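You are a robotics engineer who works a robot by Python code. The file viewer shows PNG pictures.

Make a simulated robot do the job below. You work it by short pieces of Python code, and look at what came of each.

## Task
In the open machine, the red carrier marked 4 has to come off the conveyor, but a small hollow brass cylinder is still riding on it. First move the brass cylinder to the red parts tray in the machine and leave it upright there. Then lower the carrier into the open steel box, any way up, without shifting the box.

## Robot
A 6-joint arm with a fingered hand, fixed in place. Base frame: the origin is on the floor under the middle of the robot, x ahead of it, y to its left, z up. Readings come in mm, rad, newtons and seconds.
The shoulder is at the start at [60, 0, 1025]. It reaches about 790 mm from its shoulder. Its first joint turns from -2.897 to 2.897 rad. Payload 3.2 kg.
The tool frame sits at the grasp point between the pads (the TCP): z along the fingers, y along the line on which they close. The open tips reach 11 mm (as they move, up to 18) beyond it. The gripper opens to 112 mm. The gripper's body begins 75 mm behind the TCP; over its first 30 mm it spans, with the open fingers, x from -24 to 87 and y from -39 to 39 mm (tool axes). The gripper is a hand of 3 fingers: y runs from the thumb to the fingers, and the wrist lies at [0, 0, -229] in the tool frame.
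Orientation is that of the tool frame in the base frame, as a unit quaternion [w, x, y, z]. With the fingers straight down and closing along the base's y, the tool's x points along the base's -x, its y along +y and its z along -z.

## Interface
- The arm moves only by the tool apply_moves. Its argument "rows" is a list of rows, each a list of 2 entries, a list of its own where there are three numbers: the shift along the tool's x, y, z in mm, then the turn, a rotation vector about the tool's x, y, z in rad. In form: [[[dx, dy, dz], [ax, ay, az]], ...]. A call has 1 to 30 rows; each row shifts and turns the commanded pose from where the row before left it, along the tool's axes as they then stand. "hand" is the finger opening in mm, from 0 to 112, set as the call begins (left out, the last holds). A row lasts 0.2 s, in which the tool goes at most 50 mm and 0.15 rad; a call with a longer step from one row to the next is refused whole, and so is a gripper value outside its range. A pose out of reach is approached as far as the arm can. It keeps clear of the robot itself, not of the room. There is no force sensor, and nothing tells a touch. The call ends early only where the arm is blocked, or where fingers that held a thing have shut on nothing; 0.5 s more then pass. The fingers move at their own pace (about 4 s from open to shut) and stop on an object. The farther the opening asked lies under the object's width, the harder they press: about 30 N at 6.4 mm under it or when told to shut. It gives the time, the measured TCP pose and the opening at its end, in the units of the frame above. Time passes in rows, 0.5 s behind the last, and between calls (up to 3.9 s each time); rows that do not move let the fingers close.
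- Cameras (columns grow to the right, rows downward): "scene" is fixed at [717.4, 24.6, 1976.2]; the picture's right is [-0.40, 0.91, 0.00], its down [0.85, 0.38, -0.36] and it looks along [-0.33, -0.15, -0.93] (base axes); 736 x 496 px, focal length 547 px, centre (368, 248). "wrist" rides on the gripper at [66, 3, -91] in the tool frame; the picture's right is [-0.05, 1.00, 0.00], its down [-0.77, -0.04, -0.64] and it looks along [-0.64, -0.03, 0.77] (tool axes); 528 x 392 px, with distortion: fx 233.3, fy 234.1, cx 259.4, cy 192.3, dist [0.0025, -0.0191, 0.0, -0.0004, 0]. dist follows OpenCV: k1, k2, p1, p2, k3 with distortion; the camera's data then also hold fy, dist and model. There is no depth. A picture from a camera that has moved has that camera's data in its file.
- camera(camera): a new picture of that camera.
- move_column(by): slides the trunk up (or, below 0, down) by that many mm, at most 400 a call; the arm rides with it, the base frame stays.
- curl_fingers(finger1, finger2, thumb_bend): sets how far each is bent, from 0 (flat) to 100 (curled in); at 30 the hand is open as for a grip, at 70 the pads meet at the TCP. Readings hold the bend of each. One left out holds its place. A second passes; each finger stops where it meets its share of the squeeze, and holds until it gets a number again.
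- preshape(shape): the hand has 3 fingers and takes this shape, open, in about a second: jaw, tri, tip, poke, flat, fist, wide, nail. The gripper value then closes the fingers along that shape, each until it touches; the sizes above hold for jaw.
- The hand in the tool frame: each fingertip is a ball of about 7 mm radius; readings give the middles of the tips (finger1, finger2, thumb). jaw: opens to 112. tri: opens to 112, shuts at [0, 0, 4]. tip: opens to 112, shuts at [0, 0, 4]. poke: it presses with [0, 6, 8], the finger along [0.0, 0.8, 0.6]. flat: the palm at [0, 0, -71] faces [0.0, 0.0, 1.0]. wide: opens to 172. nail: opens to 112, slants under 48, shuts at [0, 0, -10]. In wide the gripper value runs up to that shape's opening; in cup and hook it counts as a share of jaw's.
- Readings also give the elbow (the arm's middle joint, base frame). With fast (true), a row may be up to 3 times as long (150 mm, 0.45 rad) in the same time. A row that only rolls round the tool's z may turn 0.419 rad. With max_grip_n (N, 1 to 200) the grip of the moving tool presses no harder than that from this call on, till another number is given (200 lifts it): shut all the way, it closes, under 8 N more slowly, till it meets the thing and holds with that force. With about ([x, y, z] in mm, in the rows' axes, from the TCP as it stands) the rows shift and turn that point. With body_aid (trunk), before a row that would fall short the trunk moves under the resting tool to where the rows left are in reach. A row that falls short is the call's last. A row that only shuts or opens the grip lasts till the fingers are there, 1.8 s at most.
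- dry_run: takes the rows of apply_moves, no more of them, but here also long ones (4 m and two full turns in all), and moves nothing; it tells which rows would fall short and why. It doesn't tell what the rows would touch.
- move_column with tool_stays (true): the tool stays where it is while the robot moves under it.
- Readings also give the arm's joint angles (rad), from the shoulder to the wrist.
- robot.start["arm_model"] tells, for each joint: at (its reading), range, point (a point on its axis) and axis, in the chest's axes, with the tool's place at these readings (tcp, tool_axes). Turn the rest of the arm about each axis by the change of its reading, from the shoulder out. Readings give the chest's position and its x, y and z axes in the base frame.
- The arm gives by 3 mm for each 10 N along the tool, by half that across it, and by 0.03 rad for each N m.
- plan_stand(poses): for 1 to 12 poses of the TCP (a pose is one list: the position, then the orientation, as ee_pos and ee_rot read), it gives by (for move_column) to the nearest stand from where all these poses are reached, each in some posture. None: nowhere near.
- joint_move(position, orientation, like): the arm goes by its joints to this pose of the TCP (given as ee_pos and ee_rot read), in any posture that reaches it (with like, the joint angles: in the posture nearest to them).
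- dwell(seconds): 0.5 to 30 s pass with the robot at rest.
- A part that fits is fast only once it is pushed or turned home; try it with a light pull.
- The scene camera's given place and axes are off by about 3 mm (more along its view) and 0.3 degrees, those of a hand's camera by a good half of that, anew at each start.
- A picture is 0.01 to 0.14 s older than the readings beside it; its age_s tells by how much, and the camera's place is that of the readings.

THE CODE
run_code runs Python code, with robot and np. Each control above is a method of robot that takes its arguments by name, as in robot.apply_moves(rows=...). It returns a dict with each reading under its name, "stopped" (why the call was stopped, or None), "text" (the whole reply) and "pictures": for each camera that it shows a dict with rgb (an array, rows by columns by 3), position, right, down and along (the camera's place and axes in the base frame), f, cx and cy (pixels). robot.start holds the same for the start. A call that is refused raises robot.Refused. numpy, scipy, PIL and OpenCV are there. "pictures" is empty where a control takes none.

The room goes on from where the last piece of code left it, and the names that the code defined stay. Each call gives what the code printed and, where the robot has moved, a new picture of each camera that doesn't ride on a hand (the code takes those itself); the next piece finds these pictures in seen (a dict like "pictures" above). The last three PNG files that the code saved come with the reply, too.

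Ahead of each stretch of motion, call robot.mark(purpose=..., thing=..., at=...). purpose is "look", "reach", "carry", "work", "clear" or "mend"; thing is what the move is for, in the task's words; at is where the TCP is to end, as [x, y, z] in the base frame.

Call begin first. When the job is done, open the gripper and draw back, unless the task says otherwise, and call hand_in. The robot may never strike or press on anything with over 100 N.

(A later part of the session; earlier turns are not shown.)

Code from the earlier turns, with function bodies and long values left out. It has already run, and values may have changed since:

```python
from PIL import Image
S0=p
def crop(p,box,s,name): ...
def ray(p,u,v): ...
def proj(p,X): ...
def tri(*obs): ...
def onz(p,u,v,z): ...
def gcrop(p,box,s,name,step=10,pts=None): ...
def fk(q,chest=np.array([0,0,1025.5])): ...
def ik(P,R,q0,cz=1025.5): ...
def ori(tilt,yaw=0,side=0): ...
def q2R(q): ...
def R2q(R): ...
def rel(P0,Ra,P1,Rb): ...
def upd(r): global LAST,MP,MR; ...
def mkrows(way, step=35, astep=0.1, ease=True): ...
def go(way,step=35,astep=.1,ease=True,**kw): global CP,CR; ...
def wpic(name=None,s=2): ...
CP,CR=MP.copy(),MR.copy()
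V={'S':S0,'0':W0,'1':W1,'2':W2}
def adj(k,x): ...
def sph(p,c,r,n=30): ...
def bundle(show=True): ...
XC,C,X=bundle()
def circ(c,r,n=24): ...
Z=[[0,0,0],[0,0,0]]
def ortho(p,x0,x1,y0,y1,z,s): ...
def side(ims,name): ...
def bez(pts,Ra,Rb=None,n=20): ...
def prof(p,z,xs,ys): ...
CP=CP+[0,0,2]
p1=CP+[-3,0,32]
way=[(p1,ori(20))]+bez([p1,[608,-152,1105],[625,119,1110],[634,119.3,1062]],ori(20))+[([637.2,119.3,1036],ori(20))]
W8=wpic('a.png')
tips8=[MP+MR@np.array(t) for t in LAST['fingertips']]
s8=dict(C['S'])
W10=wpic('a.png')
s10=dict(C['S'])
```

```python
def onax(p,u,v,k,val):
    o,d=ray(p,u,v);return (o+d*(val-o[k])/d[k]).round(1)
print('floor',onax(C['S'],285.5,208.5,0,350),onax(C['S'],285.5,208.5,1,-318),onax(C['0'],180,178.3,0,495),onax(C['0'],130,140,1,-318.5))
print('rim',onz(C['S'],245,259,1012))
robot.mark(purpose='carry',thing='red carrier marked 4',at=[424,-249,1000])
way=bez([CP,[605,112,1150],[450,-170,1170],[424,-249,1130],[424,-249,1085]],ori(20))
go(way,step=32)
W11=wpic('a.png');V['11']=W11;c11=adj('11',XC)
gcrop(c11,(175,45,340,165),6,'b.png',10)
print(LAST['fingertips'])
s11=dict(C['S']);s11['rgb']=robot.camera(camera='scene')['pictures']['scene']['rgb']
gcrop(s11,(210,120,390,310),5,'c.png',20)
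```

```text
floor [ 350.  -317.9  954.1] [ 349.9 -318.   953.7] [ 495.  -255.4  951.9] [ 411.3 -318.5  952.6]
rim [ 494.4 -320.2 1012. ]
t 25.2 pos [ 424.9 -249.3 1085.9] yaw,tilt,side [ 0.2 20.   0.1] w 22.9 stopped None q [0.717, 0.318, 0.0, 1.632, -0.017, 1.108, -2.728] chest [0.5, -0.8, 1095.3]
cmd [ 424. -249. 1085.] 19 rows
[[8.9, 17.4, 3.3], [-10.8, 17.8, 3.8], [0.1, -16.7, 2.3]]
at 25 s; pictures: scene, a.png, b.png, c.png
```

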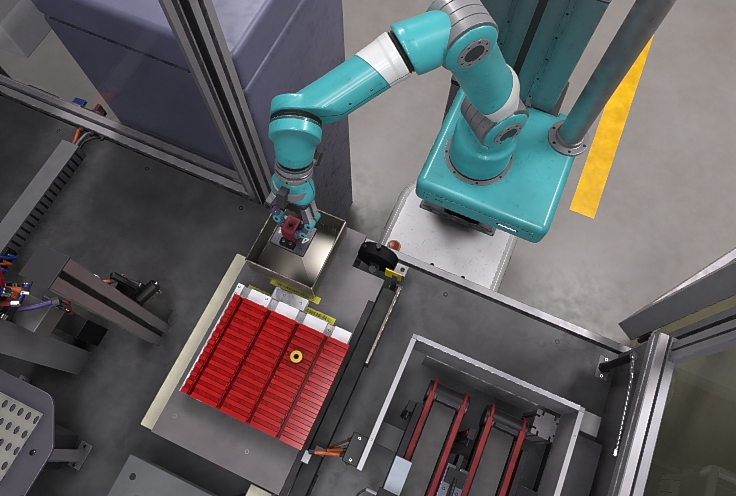

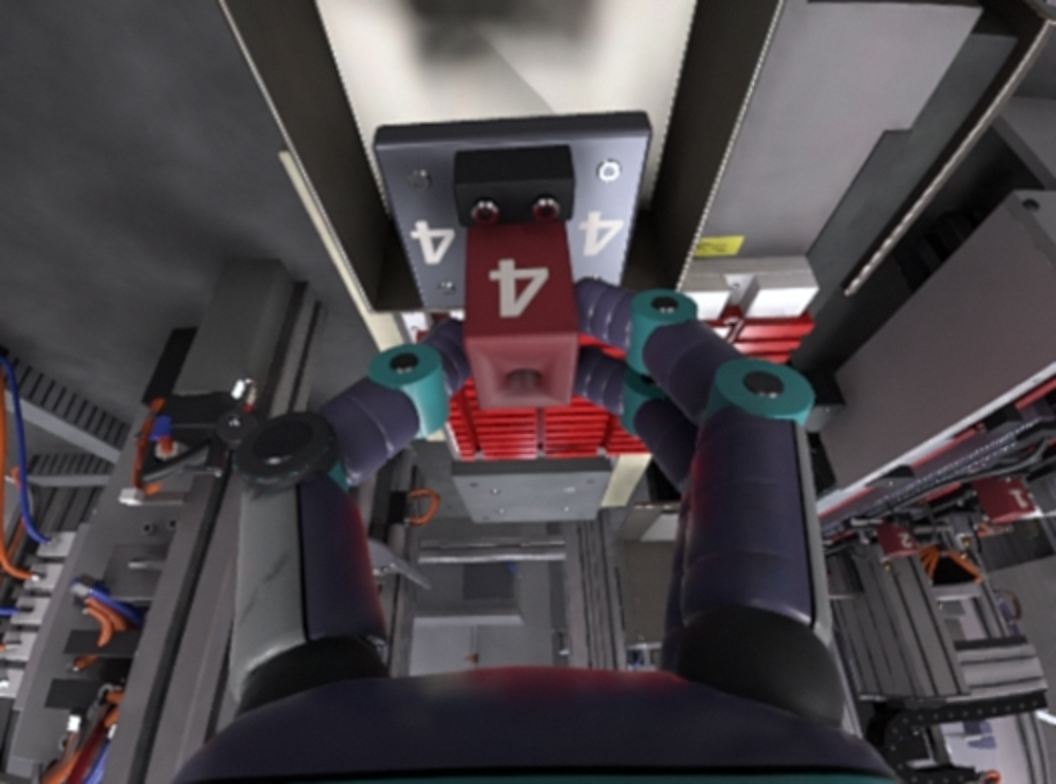

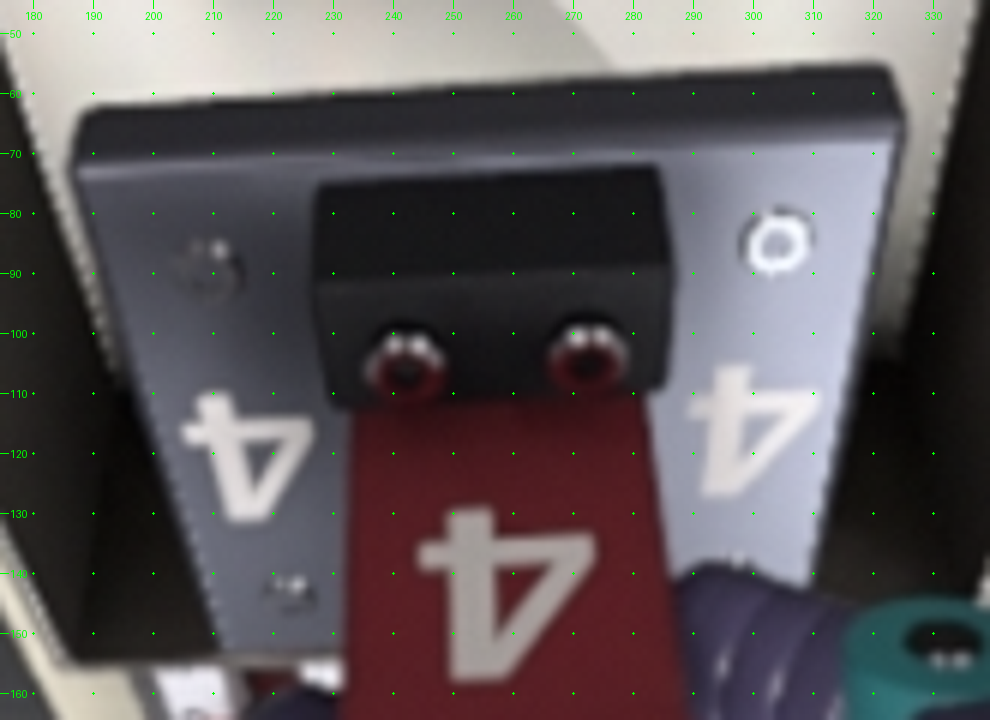

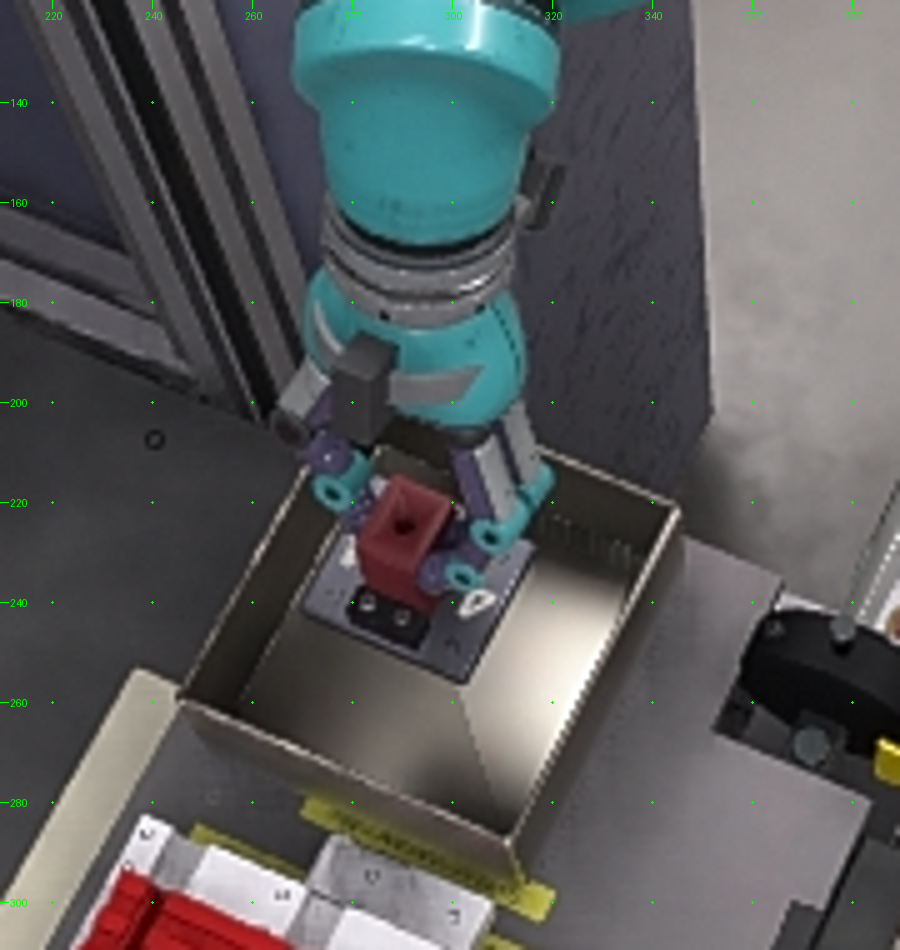

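```python
b=onax(c11,255,58.5,0,MP[0]-28.9);t=onax(c11,255,68.5,0,MP[0]-28.9);print(b,t,MP[2]-b[2])
print('floor',onax(c11,322,104,0,495),onax(c11,325,100,1,-184),onax(c11,190,100,1,-318.5))
go([([423,-250,1011],ori(20))],step=18)
W12=wpic('a.png');print(LAST['fingertips'])
```

```text
[ 396.  -251.8 1035.7] [ 396.  -251.8 1044. ] 50.200000000000045
floor [ 495.  -187.2  950.8] [ 492.9 -184.   947.5] [ 476.7 -318.5  958.7]
t 26.8 pos [ 423.6 -251.5 1011.5] yaw,tilt,side [ 0.2 20.  -0. ] w 22.9 stopped None q [0.721, 0.408, 0.0, 1.791, 0.141, 0.822, -2.754] chest [0.6, -0.7, 1095.3]
cmd [ 423. -250. 1011.] 6 rows
[[8.9, 17.4, 3.3], [-10.8, 17.8, 3.8], [0.1, -16.7, 2.3]]
at 27 s; pictures: scene, a.png
```

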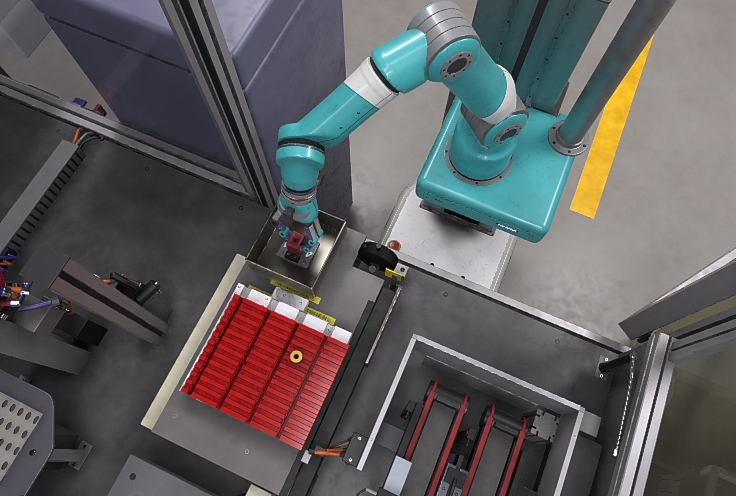

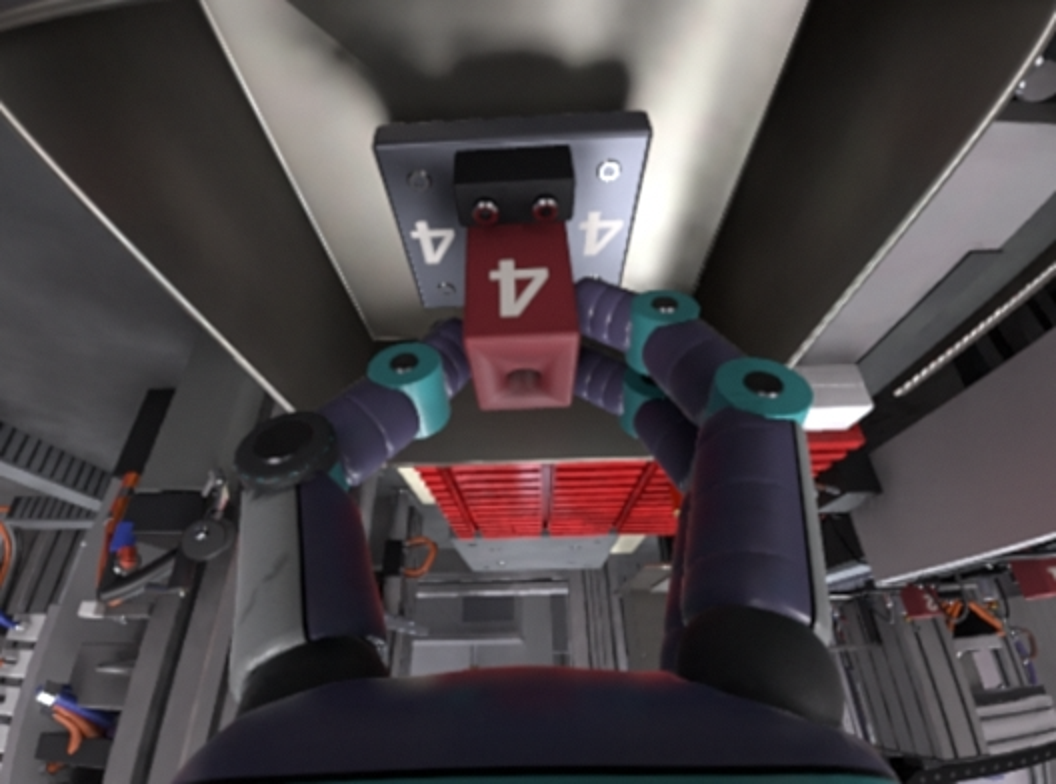

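```python
V['12']=W12;c12=adj('12',XC)
print('floor',onax(c12,186,168.5,0,494),onax(c12,186,168.5,1,-318.7))
go([([423,-250,1000.3],ori(20))],step=5)
W13=wpic('a.png');print(LAST['fingertips'])
```

```text
floor [ 494.  -319.8  952.6] [ 491.5 -318.7  954.5]
t 27.7 pos [ 423.1 -249.  1003.6] yaw,tilt,side [ 0.1 20.  -0. ] w 23.4 stopped None q [0.723, 0.421, 0.0, 1.81, 0.168, 0.787, -2.765] chest [0.3, -0.4, 1095.5]
cmd [ 423.  -250.  1000.3] 3 rows
[[8.9, 17.4, 3.3], [-10.0, 17.0, 3.7], [0.2, -16.8, 2.1]]
at 28 s; pictures: scene, a.png
```

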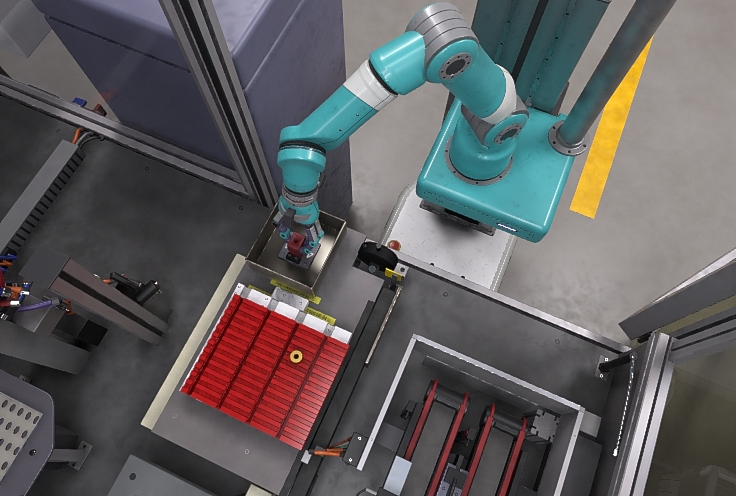

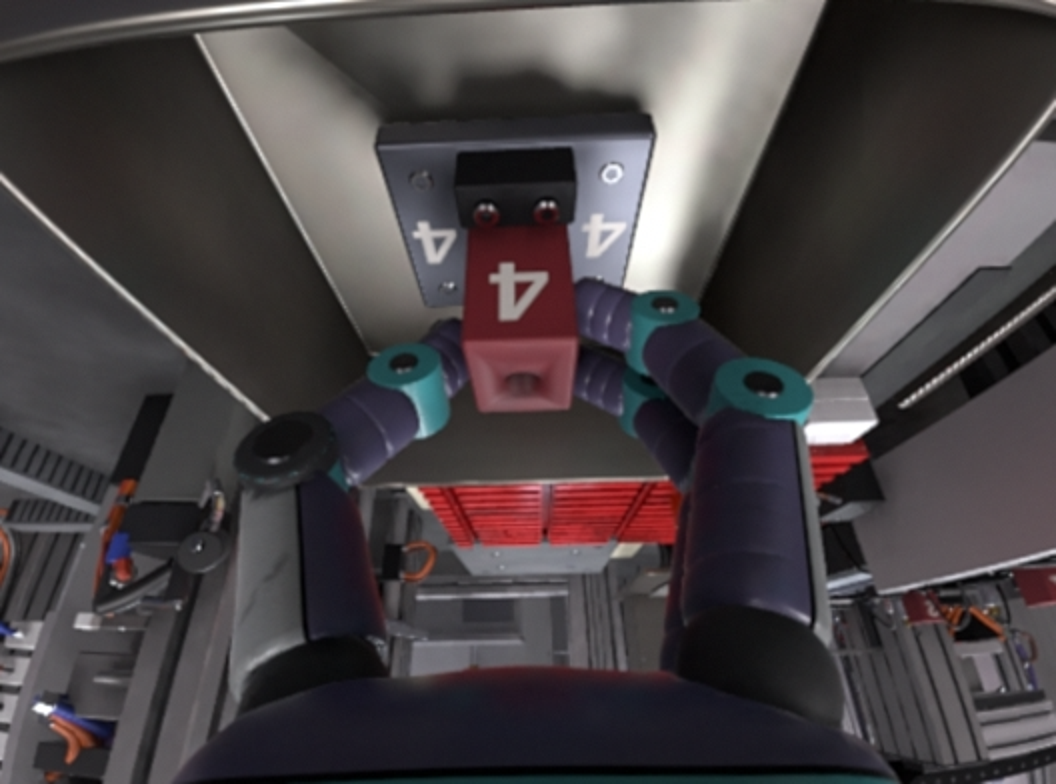

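```python
robot.mark(purpose='clear',thing='red carrier marked 4',at=[405,-220,1130])
upd(robot.apply_moves(rows=[rel(CP,CR,CP+[0,0,3],CR),Z,Z,Z],hand=52));CP=CP+[0,0,3]
if LAST['gripper_width']>40:
    p1=CP+[-3,0,35]
    go([(p1,ori(20))]+bez([p1,[416,-250,1090],[405,-220,1130]],ori(20)),step=28,hand=80)
W14=wpic('a.png')
sf=dict(C['S']);sf['rgb']=robot.camera(camera='scene')['pictures']['scene']['rgb']
box=(225,180,365,385)
side([Image.fromarray(p['rgb']).crop(box).resize((630,922),Image.BICUBIC) for p in (S0,sf)],'b.png')
```

```text
t 28.9 pos [ 422.9 -249.1 1003.5] yaw,tilt,side [ 0.2 20.   0.1] w 50.4 stopped None q [0.721, 0.419, 0.0, 1.808, 0.161, 0.792, -2.761] chest [0.4, -0.7, 1095.3]
t 30.7 pos [ 405.6 -219.2 1130.1] yaw,tilt,side [ 0.2 20.  -0. ] w 75.0 stopped None q [0.688, 0.175, 0.0, 1.662, -0.087, 1.23, -2.698] chest [0.5, -0.7, 1095.3]
cmd [ 405. -220. 1130.] 7 rows
at 31 s; pictures: scene, a.png, b.png
```

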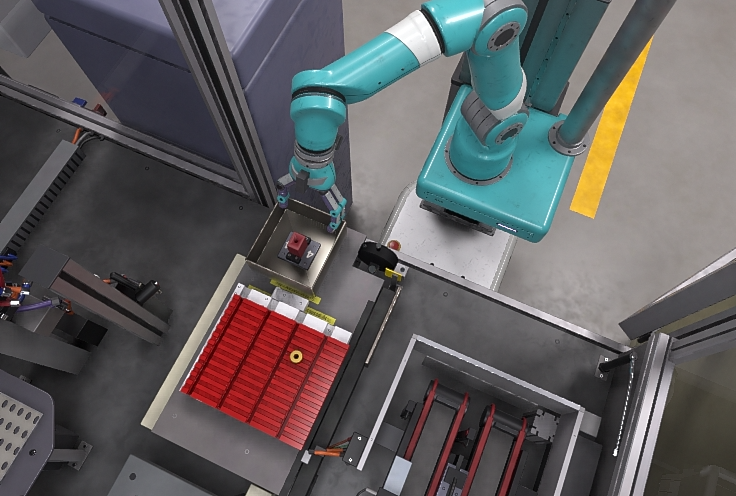

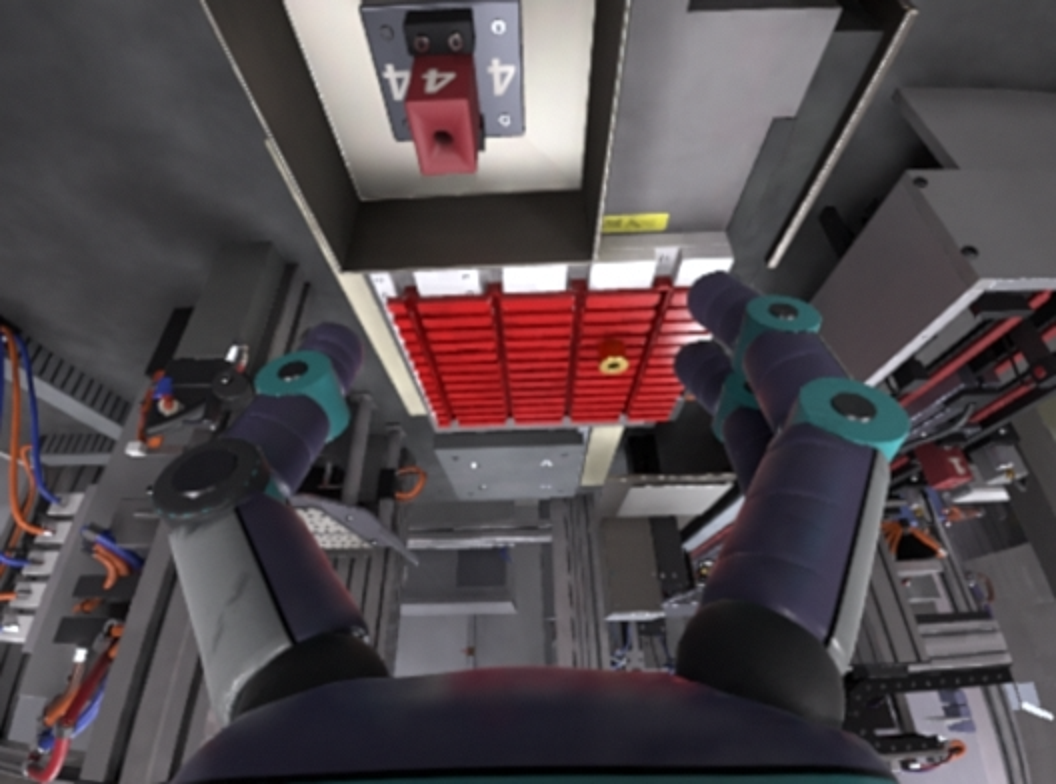

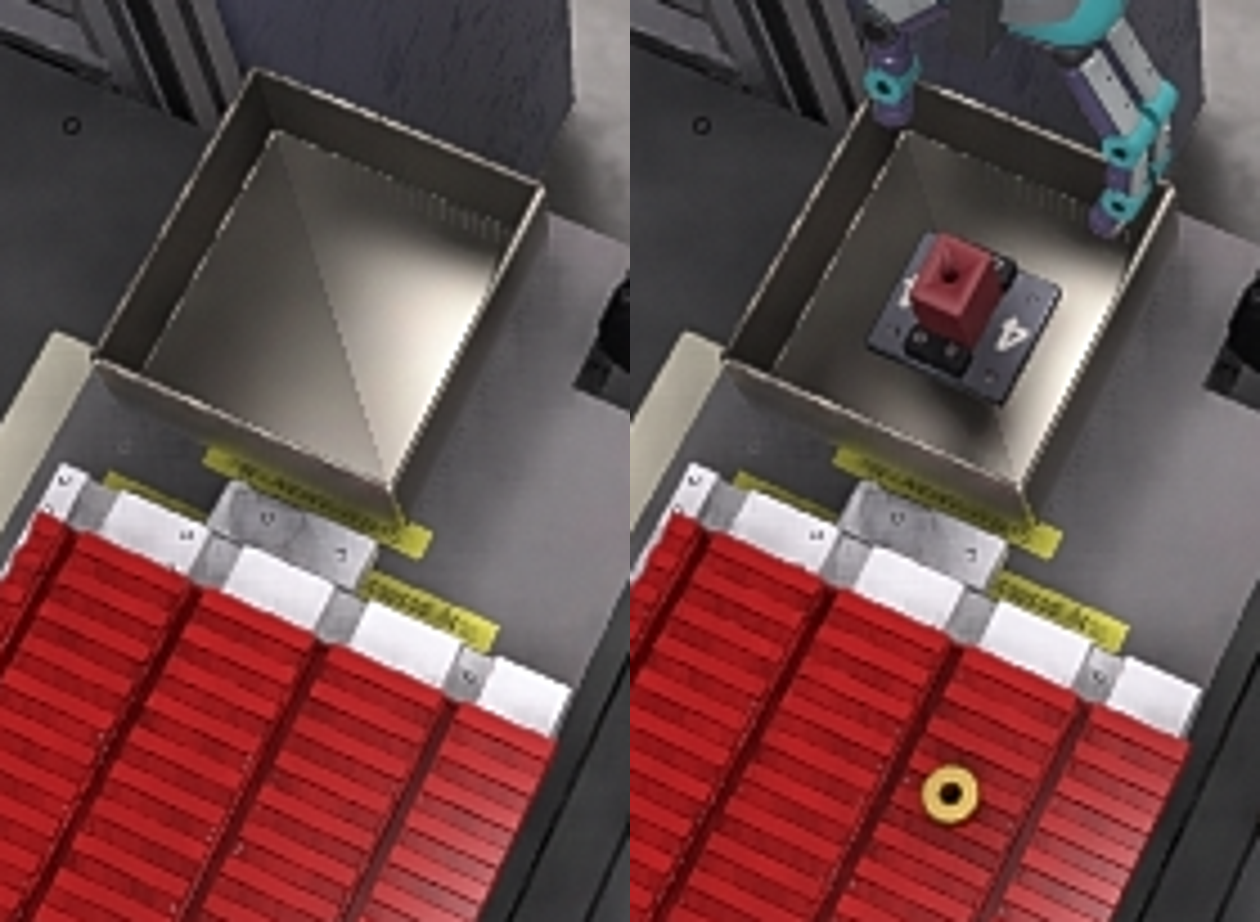

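Request:
hand_in()

```text
Handed in.
```

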